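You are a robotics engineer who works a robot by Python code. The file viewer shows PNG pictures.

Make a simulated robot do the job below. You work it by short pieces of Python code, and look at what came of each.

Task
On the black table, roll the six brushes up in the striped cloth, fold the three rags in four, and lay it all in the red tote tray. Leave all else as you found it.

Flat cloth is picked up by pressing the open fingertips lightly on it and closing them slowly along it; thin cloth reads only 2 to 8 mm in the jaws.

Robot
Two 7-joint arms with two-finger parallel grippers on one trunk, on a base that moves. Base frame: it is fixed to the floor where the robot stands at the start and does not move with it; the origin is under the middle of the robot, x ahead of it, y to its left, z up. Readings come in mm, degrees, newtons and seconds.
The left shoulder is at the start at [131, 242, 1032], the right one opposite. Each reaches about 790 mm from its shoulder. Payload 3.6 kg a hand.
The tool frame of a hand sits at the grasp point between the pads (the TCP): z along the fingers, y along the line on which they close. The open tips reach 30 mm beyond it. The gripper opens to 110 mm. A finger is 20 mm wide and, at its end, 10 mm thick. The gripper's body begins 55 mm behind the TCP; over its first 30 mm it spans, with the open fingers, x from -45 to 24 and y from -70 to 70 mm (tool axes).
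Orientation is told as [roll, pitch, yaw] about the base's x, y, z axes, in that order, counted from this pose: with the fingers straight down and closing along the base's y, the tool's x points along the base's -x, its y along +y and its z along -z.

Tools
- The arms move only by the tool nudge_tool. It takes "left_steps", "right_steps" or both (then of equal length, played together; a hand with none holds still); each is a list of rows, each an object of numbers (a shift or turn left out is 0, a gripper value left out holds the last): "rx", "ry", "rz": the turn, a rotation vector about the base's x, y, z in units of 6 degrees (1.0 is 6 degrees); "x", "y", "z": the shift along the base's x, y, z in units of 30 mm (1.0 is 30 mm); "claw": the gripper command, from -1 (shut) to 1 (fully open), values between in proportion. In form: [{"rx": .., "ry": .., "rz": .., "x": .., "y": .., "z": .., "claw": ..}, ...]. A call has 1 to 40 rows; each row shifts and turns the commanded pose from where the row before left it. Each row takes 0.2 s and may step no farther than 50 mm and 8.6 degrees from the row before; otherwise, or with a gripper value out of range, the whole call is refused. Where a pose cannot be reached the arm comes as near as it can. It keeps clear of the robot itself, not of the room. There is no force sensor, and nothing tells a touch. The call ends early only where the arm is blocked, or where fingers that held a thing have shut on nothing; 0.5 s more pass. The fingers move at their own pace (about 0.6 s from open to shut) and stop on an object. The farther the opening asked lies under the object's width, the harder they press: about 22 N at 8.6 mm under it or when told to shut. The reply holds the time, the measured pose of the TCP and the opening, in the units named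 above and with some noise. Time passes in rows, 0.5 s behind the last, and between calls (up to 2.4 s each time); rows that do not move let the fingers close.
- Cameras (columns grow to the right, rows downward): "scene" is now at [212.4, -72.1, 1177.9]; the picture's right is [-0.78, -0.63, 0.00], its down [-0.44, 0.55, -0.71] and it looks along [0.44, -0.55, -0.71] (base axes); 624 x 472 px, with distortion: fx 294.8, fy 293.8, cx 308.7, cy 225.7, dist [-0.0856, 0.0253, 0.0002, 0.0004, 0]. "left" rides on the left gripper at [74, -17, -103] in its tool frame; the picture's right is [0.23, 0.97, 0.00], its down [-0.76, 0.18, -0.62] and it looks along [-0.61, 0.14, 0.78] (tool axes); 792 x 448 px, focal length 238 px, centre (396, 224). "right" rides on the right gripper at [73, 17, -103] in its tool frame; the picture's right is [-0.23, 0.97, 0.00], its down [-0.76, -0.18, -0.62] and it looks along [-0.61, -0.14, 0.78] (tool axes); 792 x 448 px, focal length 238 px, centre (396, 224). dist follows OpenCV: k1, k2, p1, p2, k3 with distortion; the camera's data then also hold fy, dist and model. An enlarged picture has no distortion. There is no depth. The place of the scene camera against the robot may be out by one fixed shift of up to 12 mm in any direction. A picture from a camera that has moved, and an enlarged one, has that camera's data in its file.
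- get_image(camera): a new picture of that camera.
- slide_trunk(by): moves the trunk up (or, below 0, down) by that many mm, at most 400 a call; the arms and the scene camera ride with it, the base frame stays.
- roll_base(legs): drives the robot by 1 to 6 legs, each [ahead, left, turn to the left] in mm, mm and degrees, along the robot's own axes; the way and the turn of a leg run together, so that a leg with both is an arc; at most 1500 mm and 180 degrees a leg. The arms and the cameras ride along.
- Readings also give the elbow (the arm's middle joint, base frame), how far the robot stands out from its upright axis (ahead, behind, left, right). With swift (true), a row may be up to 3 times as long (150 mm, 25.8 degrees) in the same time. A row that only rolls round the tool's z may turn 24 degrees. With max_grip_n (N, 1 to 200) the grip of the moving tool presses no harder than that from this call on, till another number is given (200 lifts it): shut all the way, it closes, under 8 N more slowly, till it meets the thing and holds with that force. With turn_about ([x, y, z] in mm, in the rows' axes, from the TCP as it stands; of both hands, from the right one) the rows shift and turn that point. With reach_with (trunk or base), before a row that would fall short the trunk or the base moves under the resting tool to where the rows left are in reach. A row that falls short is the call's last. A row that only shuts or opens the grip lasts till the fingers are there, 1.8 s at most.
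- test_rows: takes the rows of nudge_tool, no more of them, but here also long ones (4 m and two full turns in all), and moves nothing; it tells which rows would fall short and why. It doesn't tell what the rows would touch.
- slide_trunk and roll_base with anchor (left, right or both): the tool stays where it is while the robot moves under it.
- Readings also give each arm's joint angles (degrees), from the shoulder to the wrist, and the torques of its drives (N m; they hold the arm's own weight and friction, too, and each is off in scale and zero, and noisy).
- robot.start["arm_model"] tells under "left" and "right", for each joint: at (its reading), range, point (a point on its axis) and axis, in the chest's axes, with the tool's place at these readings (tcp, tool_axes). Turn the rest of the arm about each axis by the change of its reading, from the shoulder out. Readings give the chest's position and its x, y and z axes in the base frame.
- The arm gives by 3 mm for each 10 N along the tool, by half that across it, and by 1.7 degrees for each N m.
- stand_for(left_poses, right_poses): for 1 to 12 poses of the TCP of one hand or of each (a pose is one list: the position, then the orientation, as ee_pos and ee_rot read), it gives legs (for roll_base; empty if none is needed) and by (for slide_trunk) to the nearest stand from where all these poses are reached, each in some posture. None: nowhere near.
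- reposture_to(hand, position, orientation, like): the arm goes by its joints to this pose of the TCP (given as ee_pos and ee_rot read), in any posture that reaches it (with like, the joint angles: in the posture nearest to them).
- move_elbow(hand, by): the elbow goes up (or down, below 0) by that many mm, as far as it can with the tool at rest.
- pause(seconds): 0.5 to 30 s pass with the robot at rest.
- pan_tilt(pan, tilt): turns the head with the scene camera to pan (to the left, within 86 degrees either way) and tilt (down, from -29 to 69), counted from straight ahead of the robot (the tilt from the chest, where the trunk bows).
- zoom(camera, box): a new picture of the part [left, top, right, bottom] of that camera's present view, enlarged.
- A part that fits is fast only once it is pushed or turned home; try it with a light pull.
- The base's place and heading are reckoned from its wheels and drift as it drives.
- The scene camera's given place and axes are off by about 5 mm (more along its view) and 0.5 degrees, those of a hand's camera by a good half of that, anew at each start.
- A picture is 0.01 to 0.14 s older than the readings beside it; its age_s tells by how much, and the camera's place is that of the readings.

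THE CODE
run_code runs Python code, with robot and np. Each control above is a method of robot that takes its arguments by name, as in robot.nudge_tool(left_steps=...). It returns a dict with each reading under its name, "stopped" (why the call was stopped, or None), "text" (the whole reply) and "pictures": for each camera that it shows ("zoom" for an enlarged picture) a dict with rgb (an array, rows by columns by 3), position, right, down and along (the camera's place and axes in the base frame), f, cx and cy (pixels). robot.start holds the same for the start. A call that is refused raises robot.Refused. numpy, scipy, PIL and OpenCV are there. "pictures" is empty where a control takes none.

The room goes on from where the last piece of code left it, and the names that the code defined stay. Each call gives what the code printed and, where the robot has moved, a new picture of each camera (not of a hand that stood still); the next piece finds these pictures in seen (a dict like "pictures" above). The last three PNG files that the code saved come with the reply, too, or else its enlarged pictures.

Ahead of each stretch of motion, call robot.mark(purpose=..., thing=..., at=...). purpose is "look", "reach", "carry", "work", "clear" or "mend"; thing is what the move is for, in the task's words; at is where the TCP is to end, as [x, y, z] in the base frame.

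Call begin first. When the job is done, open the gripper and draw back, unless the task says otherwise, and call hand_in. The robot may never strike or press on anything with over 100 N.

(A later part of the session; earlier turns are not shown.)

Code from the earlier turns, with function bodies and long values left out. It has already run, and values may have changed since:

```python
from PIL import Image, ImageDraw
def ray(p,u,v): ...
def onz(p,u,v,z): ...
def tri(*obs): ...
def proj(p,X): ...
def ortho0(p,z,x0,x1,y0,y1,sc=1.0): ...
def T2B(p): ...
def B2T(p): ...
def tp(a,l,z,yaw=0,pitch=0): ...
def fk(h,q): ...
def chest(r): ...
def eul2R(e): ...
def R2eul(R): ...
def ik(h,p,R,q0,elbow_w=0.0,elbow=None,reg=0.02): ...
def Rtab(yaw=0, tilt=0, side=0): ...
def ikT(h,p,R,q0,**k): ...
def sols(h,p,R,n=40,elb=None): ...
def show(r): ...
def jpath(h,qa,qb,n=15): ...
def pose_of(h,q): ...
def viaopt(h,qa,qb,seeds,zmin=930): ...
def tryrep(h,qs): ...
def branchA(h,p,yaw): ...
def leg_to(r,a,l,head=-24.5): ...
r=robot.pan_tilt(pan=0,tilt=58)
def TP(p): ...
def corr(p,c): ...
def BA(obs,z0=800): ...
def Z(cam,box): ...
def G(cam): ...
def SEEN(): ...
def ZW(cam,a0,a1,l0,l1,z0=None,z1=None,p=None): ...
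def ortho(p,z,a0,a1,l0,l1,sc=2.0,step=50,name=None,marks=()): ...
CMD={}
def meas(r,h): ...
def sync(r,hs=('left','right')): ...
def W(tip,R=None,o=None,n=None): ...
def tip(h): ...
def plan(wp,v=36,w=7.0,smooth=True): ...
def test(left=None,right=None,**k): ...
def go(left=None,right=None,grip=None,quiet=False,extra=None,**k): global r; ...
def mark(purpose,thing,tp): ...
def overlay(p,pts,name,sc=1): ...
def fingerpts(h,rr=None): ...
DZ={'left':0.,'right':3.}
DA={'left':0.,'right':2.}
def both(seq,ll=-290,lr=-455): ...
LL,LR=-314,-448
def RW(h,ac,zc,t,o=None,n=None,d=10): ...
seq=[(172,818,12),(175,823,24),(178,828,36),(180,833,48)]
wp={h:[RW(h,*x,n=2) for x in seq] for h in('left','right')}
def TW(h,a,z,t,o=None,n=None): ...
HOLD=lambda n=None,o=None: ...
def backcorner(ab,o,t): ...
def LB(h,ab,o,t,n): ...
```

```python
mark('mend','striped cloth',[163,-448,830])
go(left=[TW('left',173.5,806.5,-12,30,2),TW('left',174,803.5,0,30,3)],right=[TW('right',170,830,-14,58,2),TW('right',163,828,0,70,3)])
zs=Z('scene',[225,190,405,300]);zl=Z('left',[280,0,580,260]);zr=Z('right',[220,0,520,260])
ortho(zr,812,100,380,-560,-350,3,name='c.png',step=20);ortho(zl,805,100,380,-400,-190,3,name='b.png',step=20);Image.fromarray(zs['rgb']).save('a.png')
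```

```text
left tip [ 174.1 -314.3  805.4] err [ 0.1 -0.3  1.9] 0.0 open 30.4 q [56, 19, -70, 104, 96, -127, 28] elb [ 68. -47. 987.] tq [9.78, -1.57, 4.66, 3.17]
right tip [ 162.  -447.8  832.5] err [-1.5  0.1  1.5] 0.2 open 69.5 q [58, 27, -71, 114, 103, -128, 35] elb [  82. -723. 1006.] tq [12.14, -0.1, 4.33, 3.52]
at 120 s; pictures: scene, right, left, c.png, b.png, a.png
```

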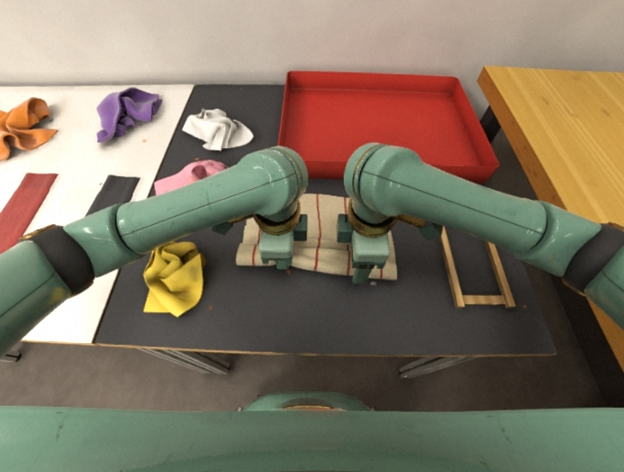

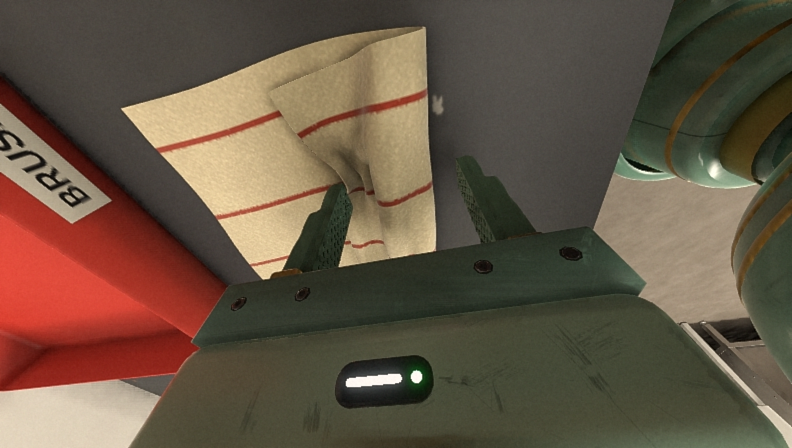

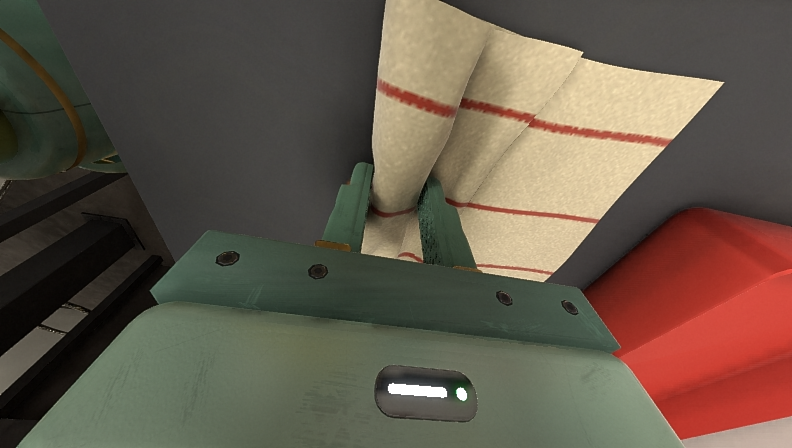

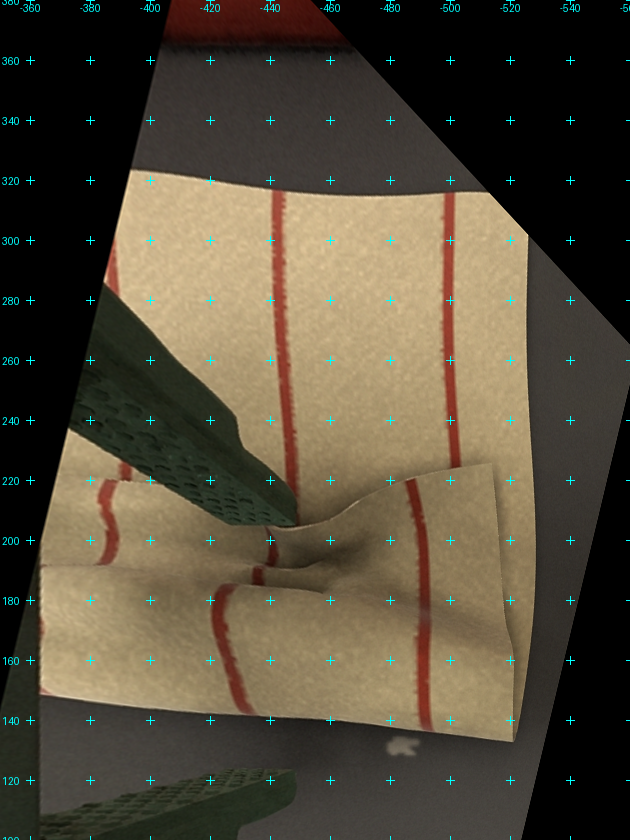

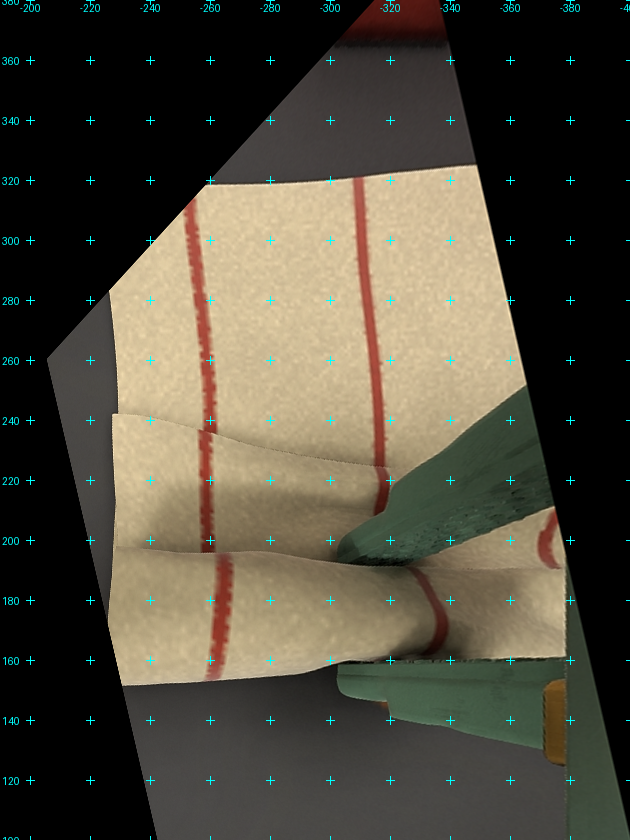

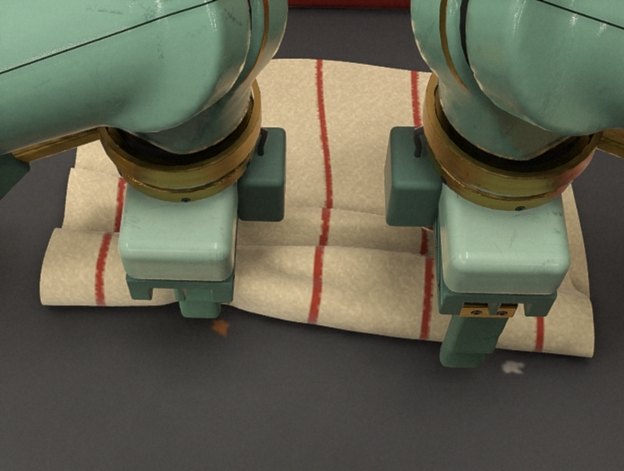

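```python
mark('mend','striped cloth',[174,-448,806])
go(right=[TW('right',165,803,0,64,4),TW('right',173,803,0,42,5),TW('right',174,803,0,30,4),HOLD(2)],grip=10,smooth=False)
zs=Z('scene',[225,190,405,300]);zl=Z('left',[280,0,580,260]);zr=Z('right',[220,0,520,260])
```

```text
right tip [ 175.  -447.4  810.2] err [0.3 0.5 4.2] 0.3 open 30.0 q [55, 25, -68, 110, 97, -126, 29] elb [  72. -715.  991.] tq [9.97, 0.24, 3.01, 2.96]
at 124 s; pictures: scene, right, 150_zoom.png, 151_zoom.png, 152_zoom.png
```

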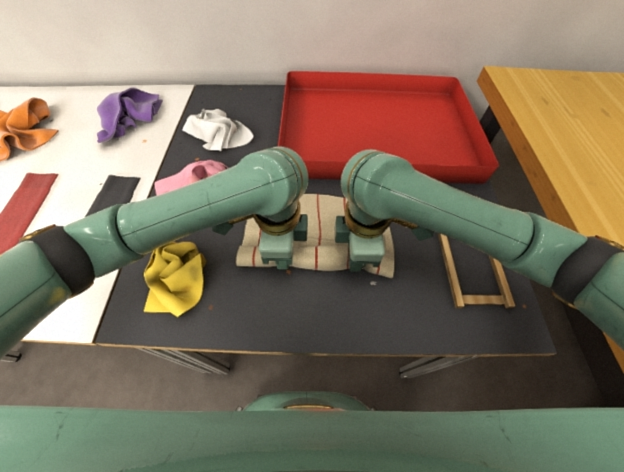

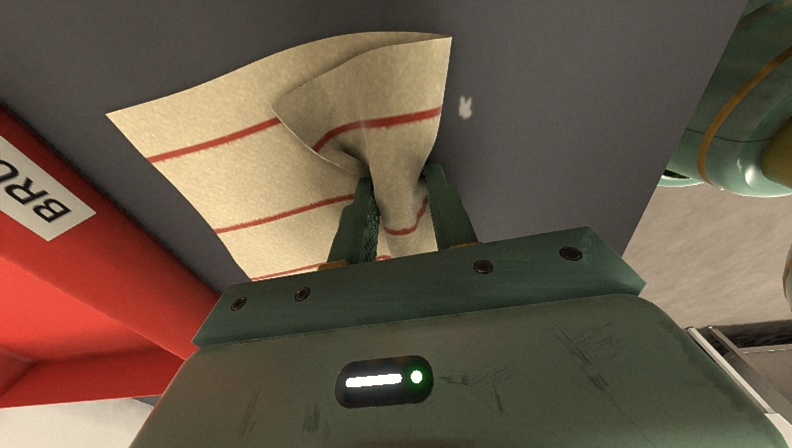

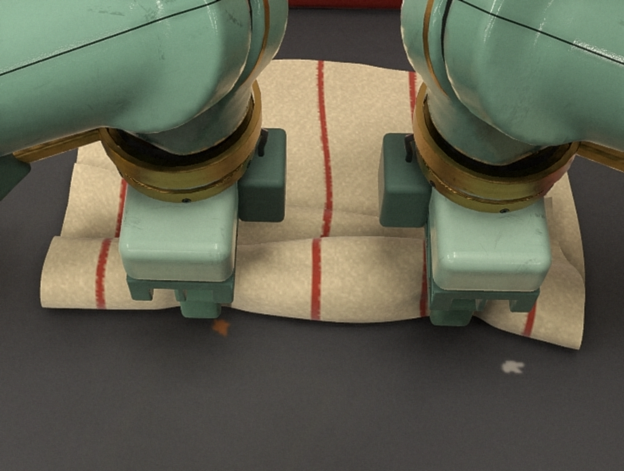

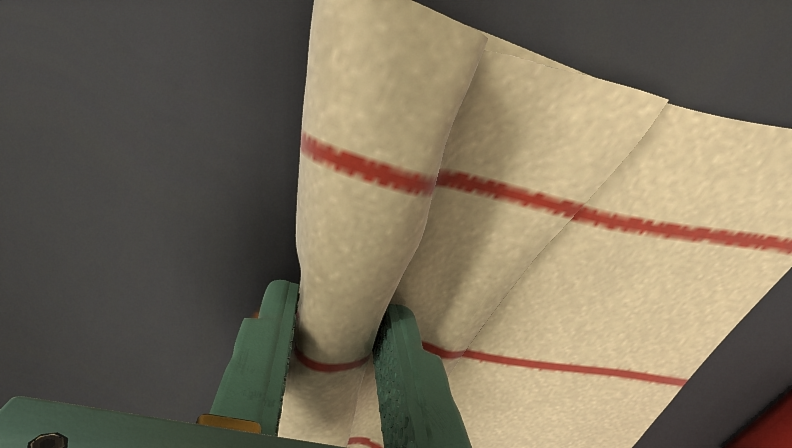

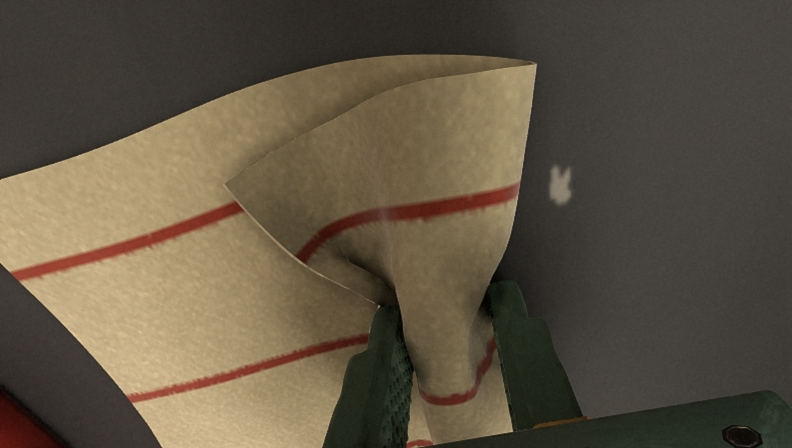

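```python
mark('clear','striped cloth',[174,-448,850])
go(**both([(174,809,0,40,2),(176,848,0,None,2)],LL,LR),quiet=True,grip=200)
mark('reach','striped cloth',[305,-455,825])
go(**both([(240,852,0,36,3),(303,824,0,30,4)],-292,-455))
zs=Z('scene',[225,190,405,300]);zl=Z('left',[150,0,500,260]);zr=Z('right',[300,0,650,260])
ortho(zr,801,100,380,-560,-350,3,name='c.png',step=20);ortho(zl,798,100,380,-400,-190,3,name='b.png',step=20);Image.fromarray(zs['rgb']).save('a.png')
```

```text
left tip [ 302.6 -292.2  823.2] err [-0.3 -0.2 -0.8] 0.3 open 30.0 q [63, 11, -59, 75, 93, -123, 2] elb [  99.  -88. 1016.] tq [14.34, -1.45, 5.12, 4.37]
right tip [ 303.1 -455.4  827.8] err [-0.3 -0.5  0.8] 0.1 open 30.0 q [62, 16, -59, 80, 96, -124, 5] elb [ 109. -668. 1018.] tq [14.71, -0.05, 4.2, 3.97]
at 128 s; pictures: scene, right, left, c.png, b.png, a.png
```

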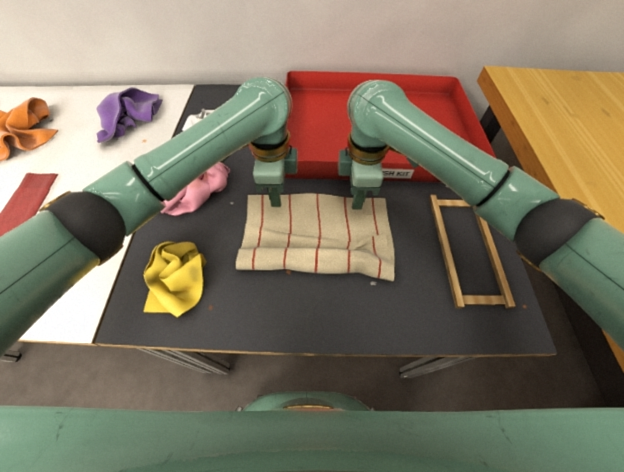

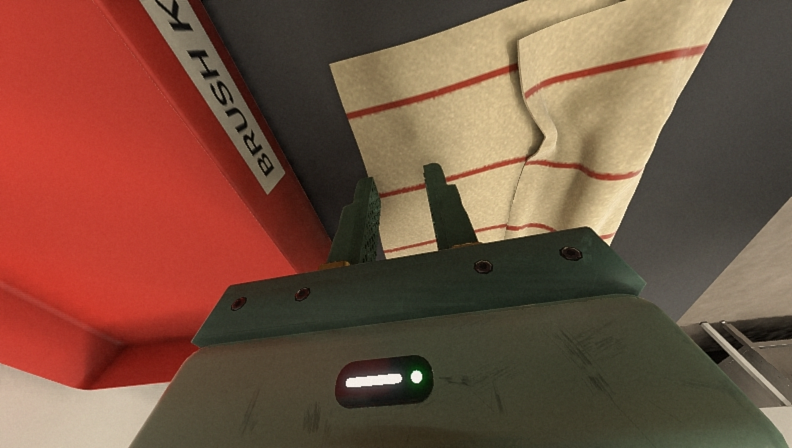

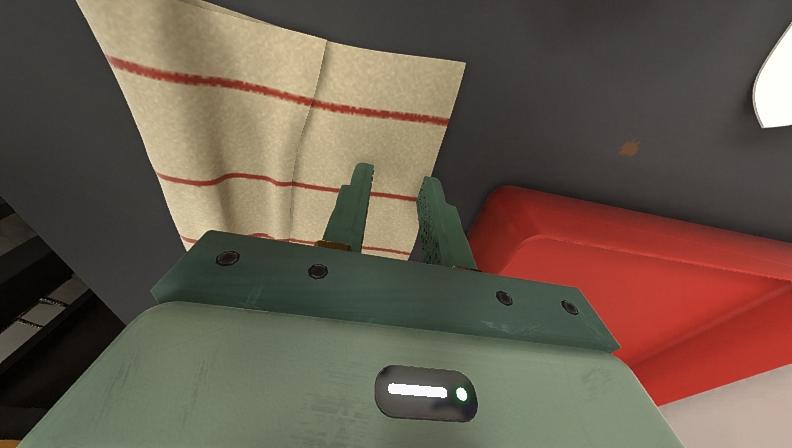

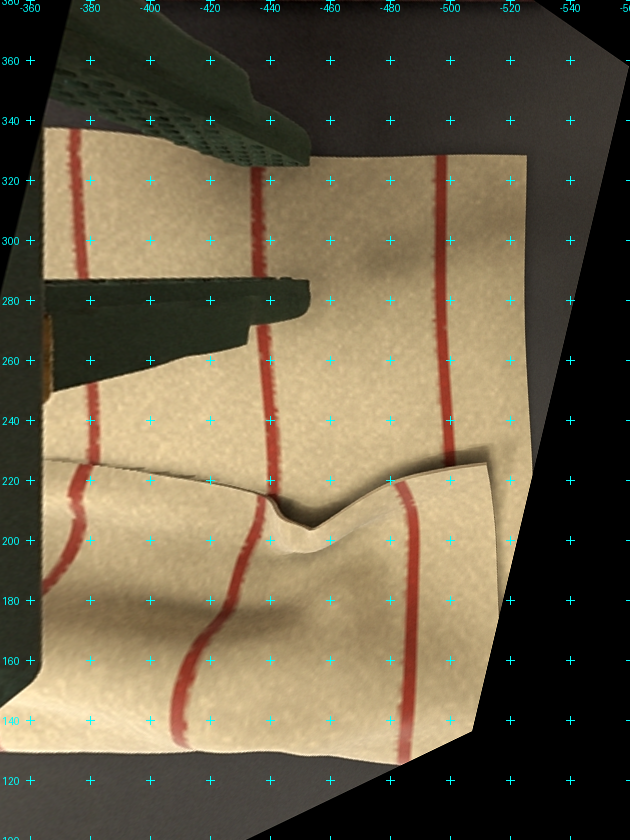

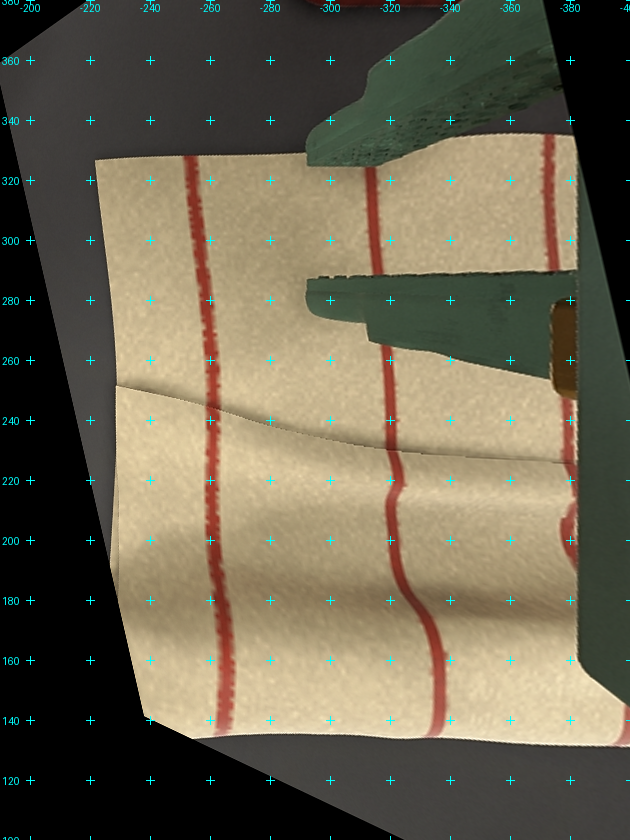

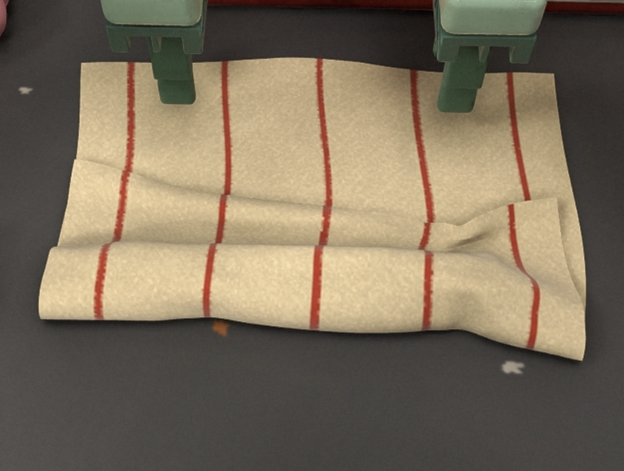

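```python
mark('reach','striped cloth',[308,-455,800])
go(**both([(307,806,0,30,2),(307,796.5,0,30,3)],-292,-455))
```

```text
left tip [ 307.  -291.8  798.2] err [0.  0.3 1.7] 0.1 open 30.0 q [61, 10, -59, 71, 87, -118, -3] elb [  95.  -95. 1008.] tq [11.99, -1.49, 3.7, 3.53]
right tip [ 307.5 -454.9  802.8] err [0.  0.1 3.3] 0.1 open 30.0 q [60, 15, -59, 76, 90, -119, 0] elb [ 103. -661. 1008.] tq [13.21, 0.01, 3.56, 3.38]
at 129 s; pictures: scene, right, left
```

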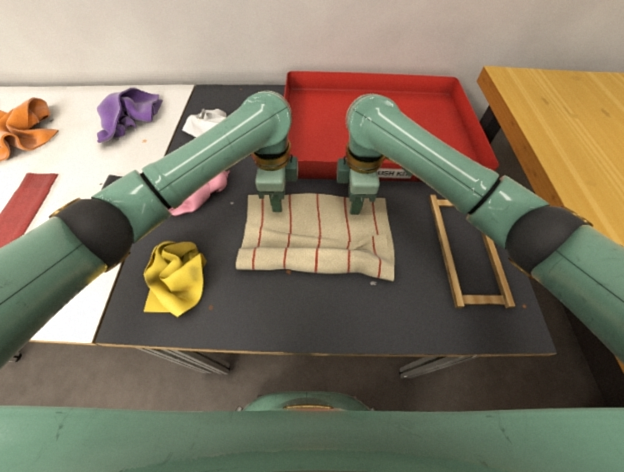

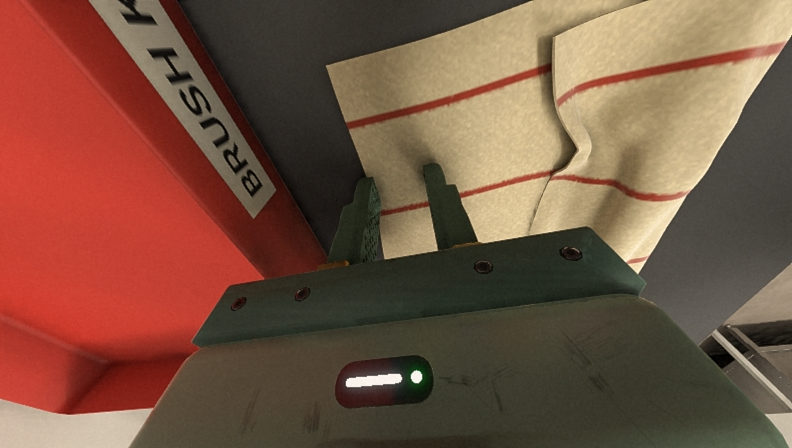

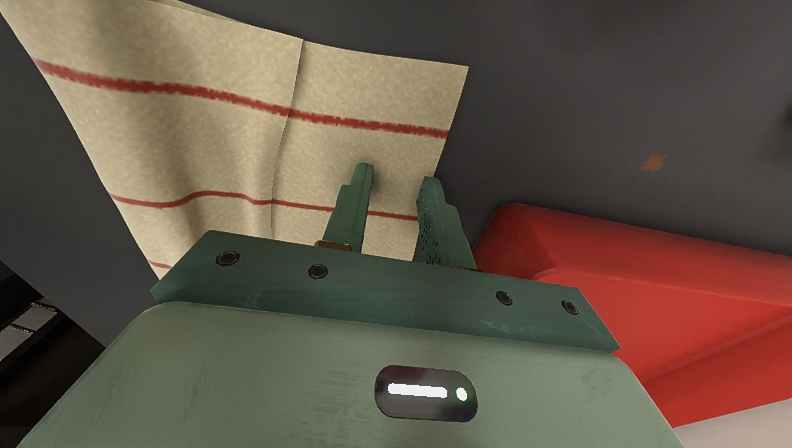

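```python
mark('work','striped cloth',[295,-455,800])
go(**both([(295,796.5,0,4,7),(None,None,None,0,2)],-292,-455),grip=200,smooth=False)
wp=both([(305,815,0,None,2),(316,842,-3,None,2),(290,880,-8,None,3),(250,906,-12,None,3),(218,938,-15,None,4),(190,962,-15,None,4)],-292,-455)
t=test(**wp)
if 'every row' in t and min(r['left_opening'],r['right_opening'])>1.2:
    mark('work','striped cloth',[190,-455,962])
    go(**wp)
    zs=Z('scene',[205,170,425,320]);zl=Z('left',[200,0,560,230]);zr=Z('right',[240,0,600,230])
```

```text
left tip [ 295.7 -292.3  798.3] err [ 0.6 -0.5  1.8] 0.4 open 2.3 q [60, 11, -60, 75, 88, -120, 0] elb [  92.  -88. 1003.] tq [11.96, -1.63, 3.78, 3.15]
right tip [ 295.5 -454.8  802.8] err [-0.2  0.1  3.3] 0.4 open 2.3 q [59, 16, -60, 80, 91, -120, 3] elb [  99. -669. 1004.] tq [12.14, -0.32, 3.08, 3.07]
18 rows: every row is in reach
left tip [ 188.7 -291.7  961.7] err [-1.1  0.4 -0.3] 0.4 open 2.3 q [79, 25, -72, 124, 116, -136, 50] elb [ 117.  -14. 1096.] tq [12.33, -0.32, 6.42, 1.13]
right tip [ 189.6 -455.   965.8] err [-0.9 -0.   0.8] 0.1 open 2.3 q [80, 30, -72, 127, 117, -136, 51] elb [ 126. -735. 1103.] tq [12.9, 0.52, 5.05, 1.21]
at 135 s; pictures: scene, right, left, 165_zoom.png, 166_zoom.png, 167_zoom.png
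```

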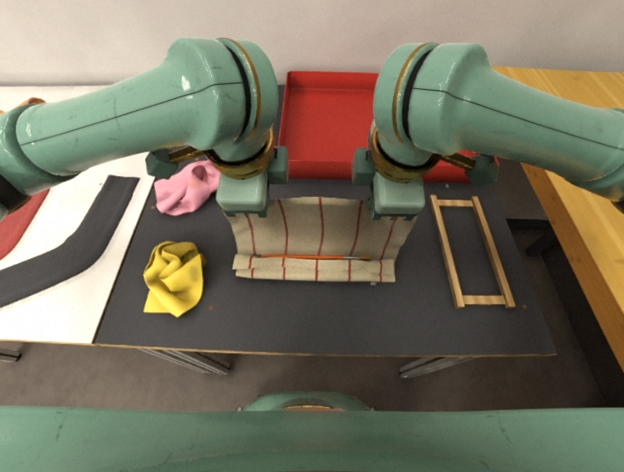

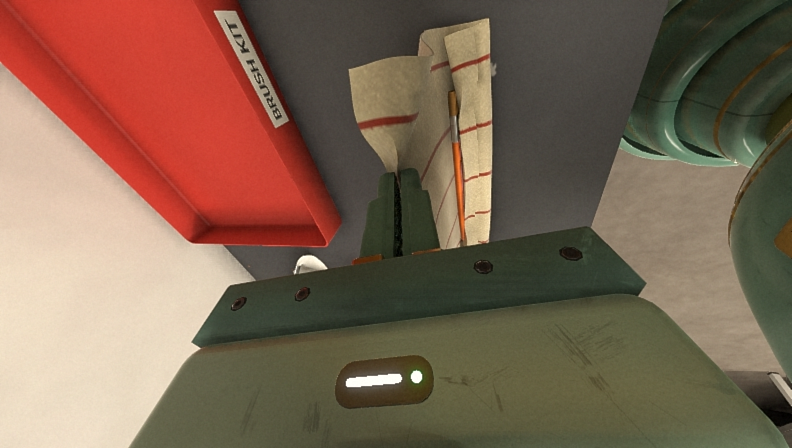

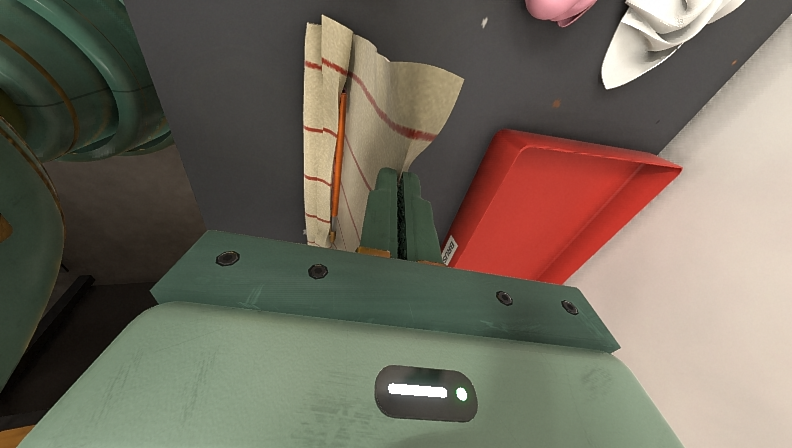

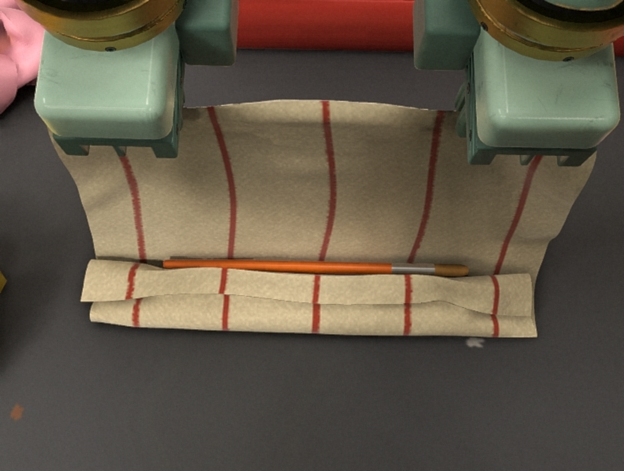

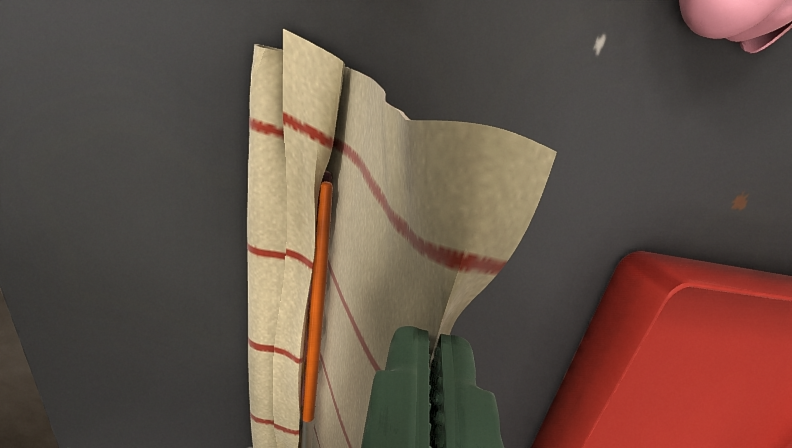

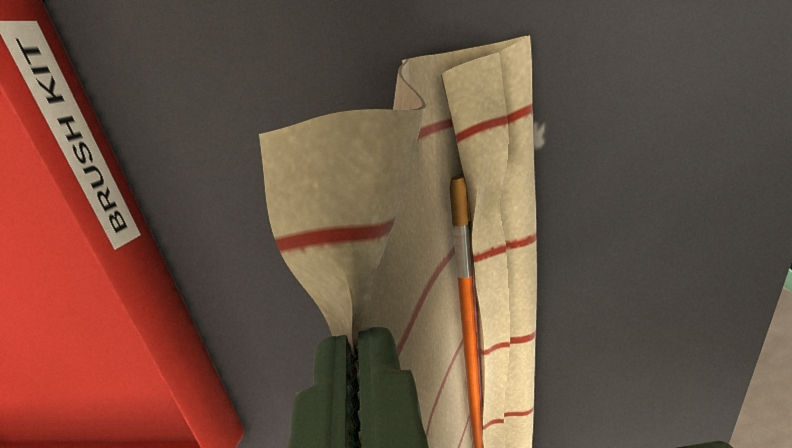

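```python
print([onz(zs,u,v,z) for u,v,z in [(315,333,805),(315,268,820),(315,303,822)]], tri((zs,164,264),(zl,326,182)),tri((zs,468,272),(zr,457,177)))
wp=both([(150,958,-10,None,2),(105,944,-4,None,3),(66,908,3,None,3),(44,862,8,None,3),(42,828,8,None,2),(48,808,8,None,2)],-292,-455)
t=test(**wp)
if 'every row' in t:
    mark('work','striped cloth',[48,-455,808])
    go(**wp)
    zs=Z('scene',[205,200,425,350]);zl=Z('left',[300,0,640,260]);zr=Z('right',[160,0,500,260])
```

```text
[array([ 128.3, -376.3,  805. ]), array([ 168. , -375.2,  820. ]), array([ 142. , -375.6,  822. ])] (array([ 168.9, -274.4,  818. ]), [0.3, 0.3]) (array([ 167.1, -475. ,  824.1]), [1.1, 1.1])
15 rows: every row is in reach
left tip [  46.6 -291.6  808.3] err [-1.4  0.4  0.3] 0.2 open 2.3 q [53, 27, -79, 125, 105, -129, 46] elb [ 46.  -7. 983.] tq [9.46, -0.75, 4.78, 4.08]
right tip [  47.1 -454.7  812.6] err [-1.4  0.2  1.6] 0.1 open 2.3 q [53, 31, -79, 128, 104, -127, 47] elb [  58. -741.  990.] tq [9.83, 0.5, 3.7, 3.74]
at 140 s; pictures: scene, right, left, 171_zoom.png, 172_zoom.png, 173_zoom.png
```

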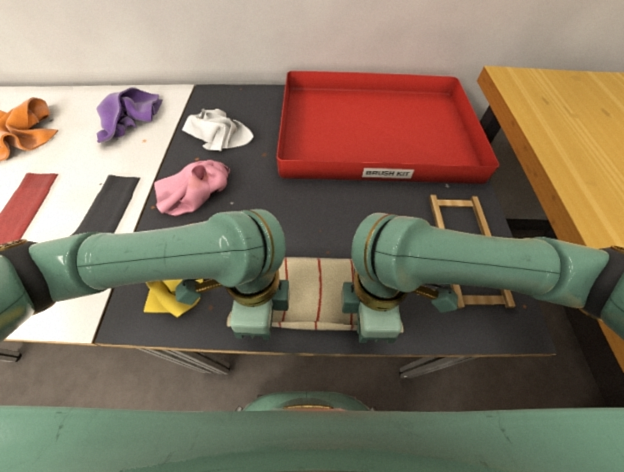

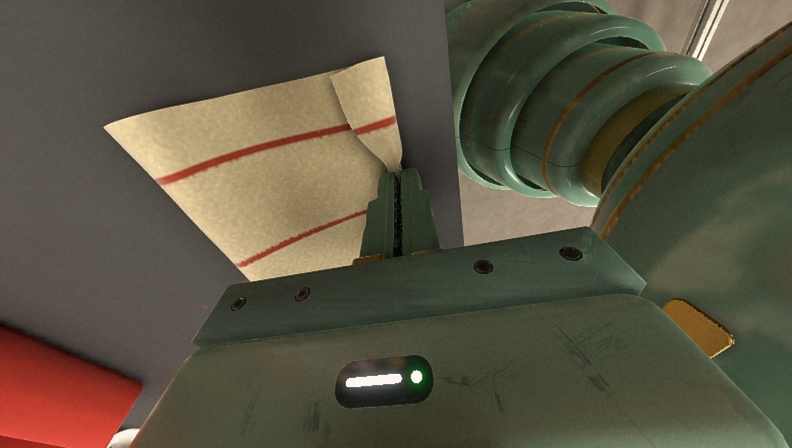

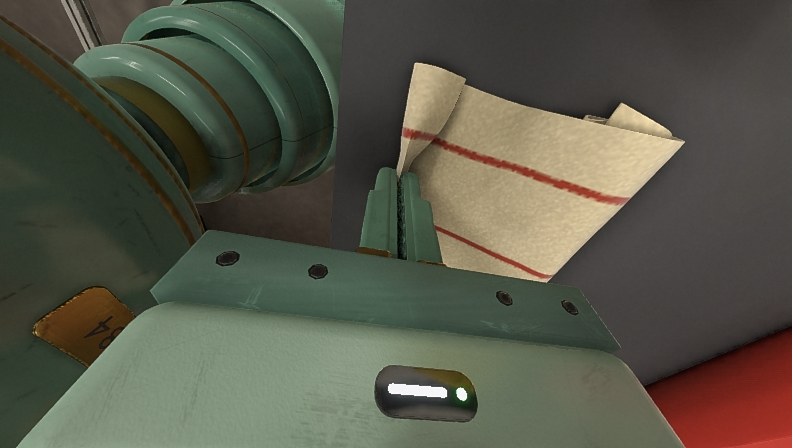

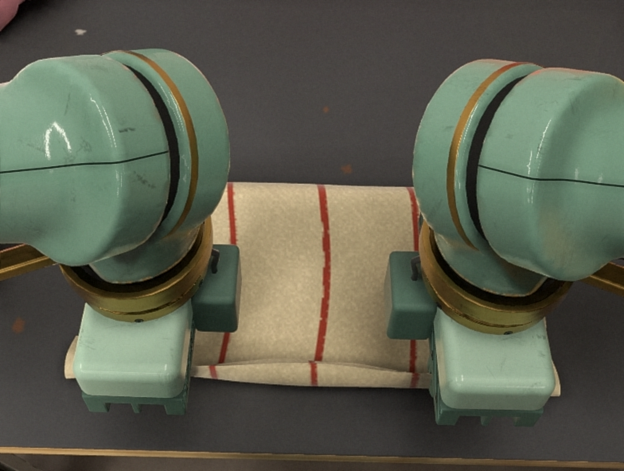

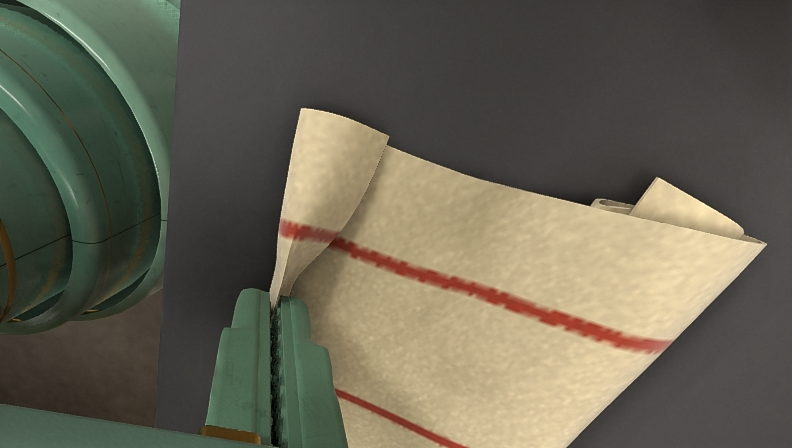

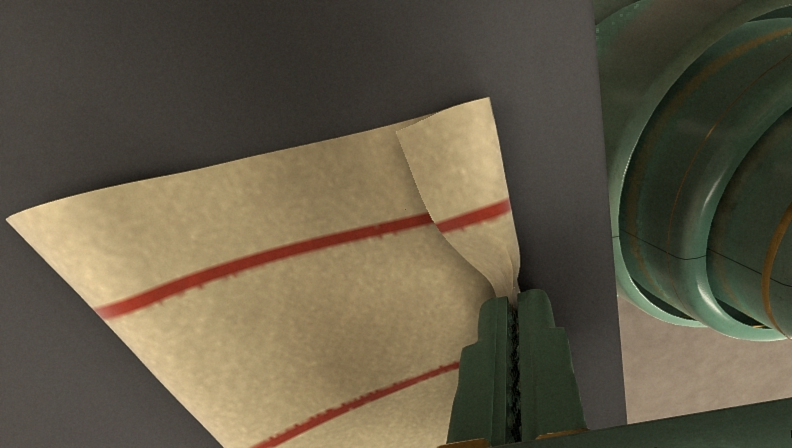

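```python
for h in CMD: CMD[h][2]=3
mark('clear','striped cloth',[46,-455,840])
go(**both([(None,None,None,20,2),(44,836,4,None,2)],-292,-455),quiet=True)
LL,LR=-316,-446
mark('reach','striped cloth',[149,-446,850])
go(**both([(95,856,0,45,3),(149,850,0,64,3)],LL,LR))
zs=Z('scene',[205,200,425,350]);zl=Z('left',[220,0,600,260]);zr=Z('right',[200,0,580,260])
ortho(zr,818,20,220,-560,-350,3,name='c.png',step=20);ortho(zl,815,20,220,-400,-190,3,name='b.png',step=20);Image.fromarray(zs['rgb']).save('a.png')
```

```text
left tip [ 148.3 -315.9  850.8] err [-0.7  0.2  0.8] 0.1 open 64.2 q [62, 21, -73, 114, 107, -132, 40] elb [  85.  -39. 1013.] tq [11.15, -1.12, 5.96, 3.47]
right tip [ 148.9 -445.8  854. ] err [-0.4  0.1  1. ] 0.5 open 64.2 q [62, 27, -72, 118, 108, -130, 40] elb [  91. -725. 1020.] tq [11.24, 0.4, 4.42, 3.25]
at 144 s; pictures: scene, right, left, c.png, b.png, a.png
```

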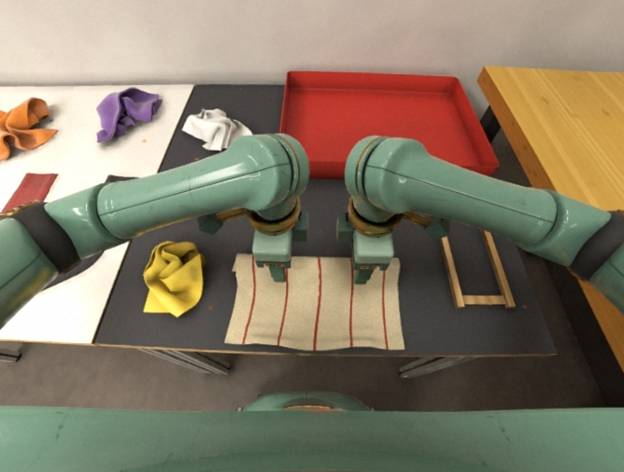

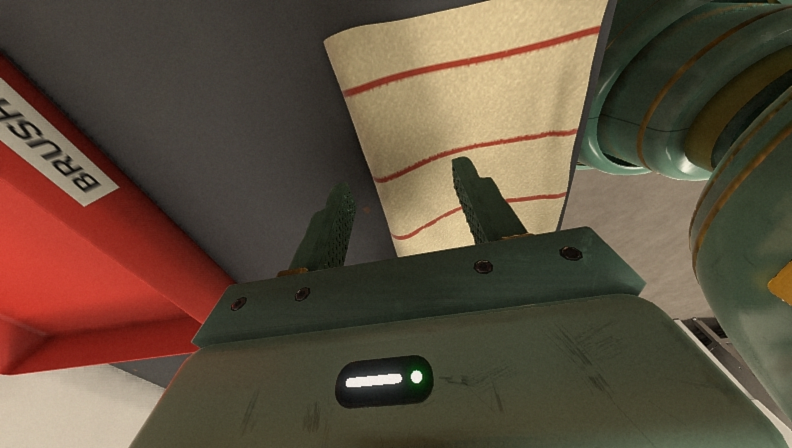

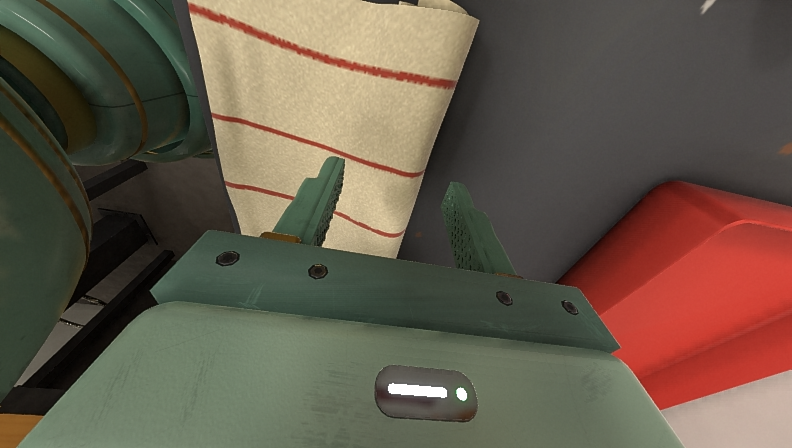

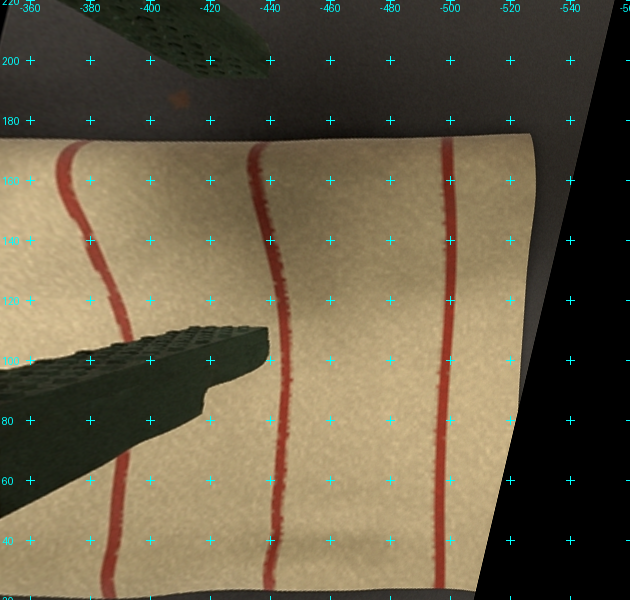

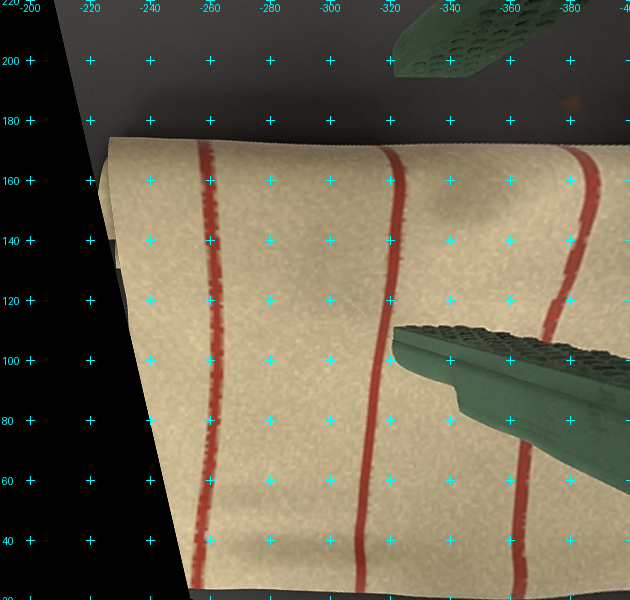

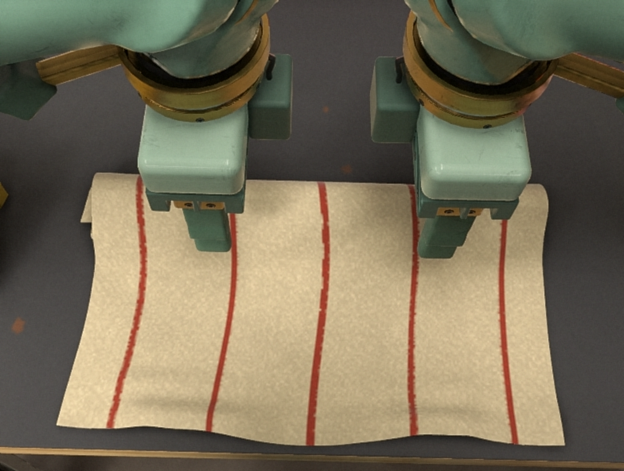

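```python
mark('reach','striped cloth',[148,-446,805])
go(**both([(148,825,0,63,2),(148,802,0,63,3)],LL,LR))
mark('work','striped cloth',[151,-446,805])
go(**both([(150,802,0,40,5),(151,802,None,20,5)],LL,LR),grip=11,smooth=False)
zs=Z('scene',[205,200,425,350]);zl=Z('left',[220,0,600,260]);zr=Z('right',[200,0,580,260])
```

```text
left tip [ 147.3 -316.2  802.5] err [-0.7 -0.2  0.5] 0.2 open 64.2 q [54, 20, -72, 109, 96, -128, 32] elb [ 59. -43. 979.] tq [11.24, -1.77, 5.37, 4.37]
right tip [ 147.5 -446.7  805.6] err [-0.8 -0.8  0.6] 0.4 open 64.2 q [53, 26, -70, 114, 97, -127, 33] elb [  65. -722.  986.] tq [10.91, -0.31, 4.11, 3.9]
left tip [ 150.4 -316.7  803.4] err [-0.5 -0.8  1.4] 0.3 open 26.6 q [54, 20, -72, 108, 96, -128, 32] elb [ 62. -46. 981.] tq [9.81, -1.79, 4.79, 3.09]
right tip [ 151.2 -446.6  807.3] err [-0.2 -0.7  2.3] 0.3 open 27.0 q [54, 26, -70, 114, 97, -127, 32] elb [  66. -722.  987.] tq [10.18, 0.03, 3.5, 3.16]
at 149 s; pictures: scene, right, left, 183_zoom.png, 184_zoom.png, 185_zoom.png
```

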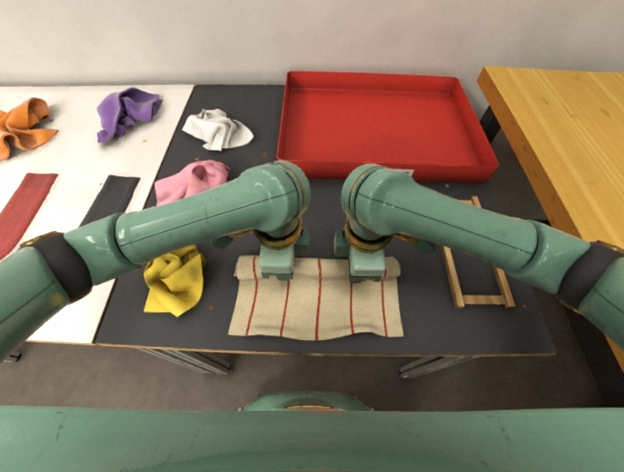

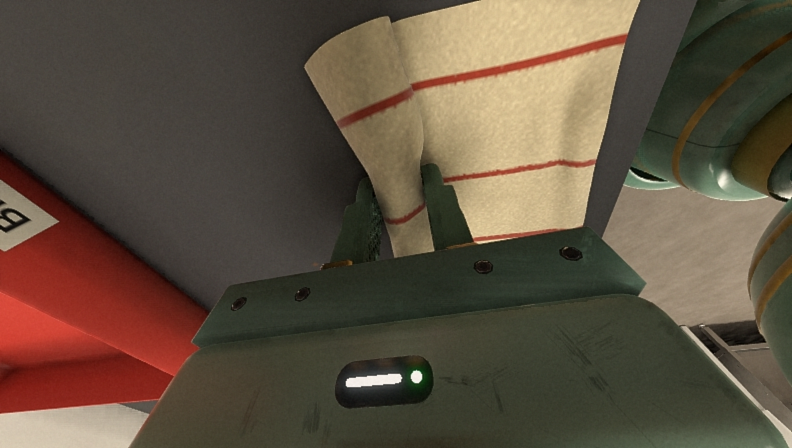

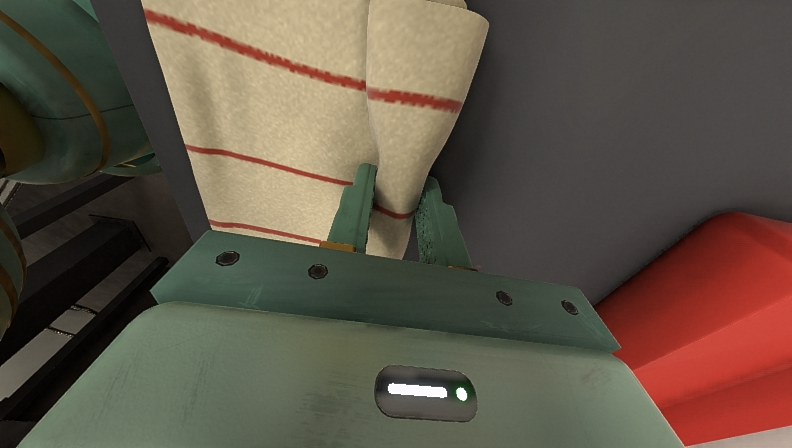

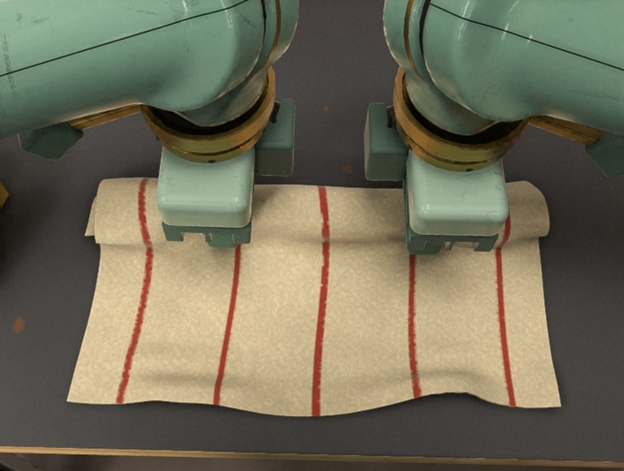

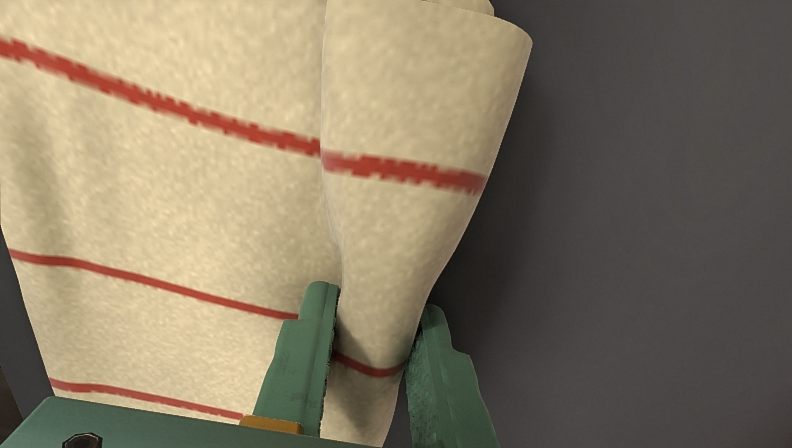

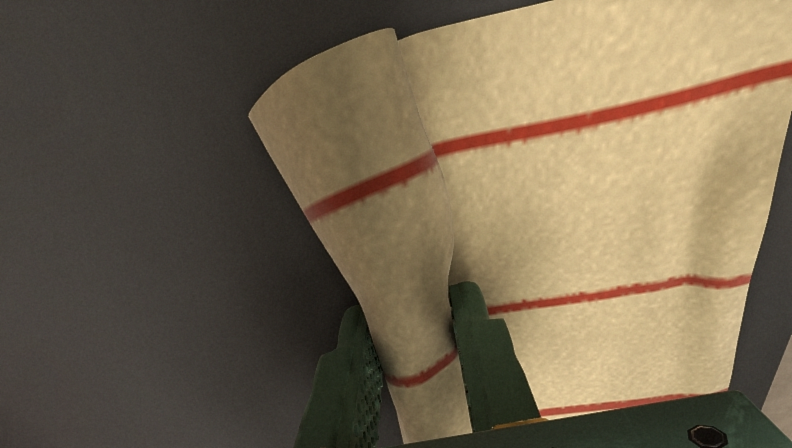

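```python
for ac,zc in [(195,865),(205,860)]:
    print(ac,zc);test(**{h:[RW(h,ac,zc,44,d=12),RW(h,ac,zc,-62,d=12),RW(h,ac,zc,44,d=12)] for h in('left','right')})
wp={h:[RW(h,156,832,6,12,3,12),RW(h,175,855,24,None,3,12),RW(h,195,865,44,None,4,12)] for h in('left','right')}
t=test(**wp)
if 'every row' in t:
    mark('work','striped cloth',[187,-446,856])
    go(**wp,grip=11)
    zs=Z('scene',[205,170,425,330]);zl=Z('left',[220,0,600,260]);zr=Z('right',[200,0,580,260])
```

```text
195 865
39 rows: every row is in reach
205 860
39 rows: every row is in reach
10 rows: every row is in reach
left tip [ 186.2 -315.8  855.7] err [-0.4  0.2 -0.7] 0.2 open 15.6 q [75, 5, -80, 55, 158, -146, 21] elb [ 129. -124. 1064.] tq [15.35, -0.86, 5.04, 2.46]
right tip [ 186.5 -446.   860.1] err [-0.7 -0.1  0.9] 0.3 open 17.1 q [75, 14, -81, 64, 159, -142, 20] elb [ 138. -650. 1067.] tq [16.11, -0.05, 4.4, 1.94]
at 153 s; pictures: scene, right, left, 191_zoom.png, 192_zoom.png, 193_zoom.png
```

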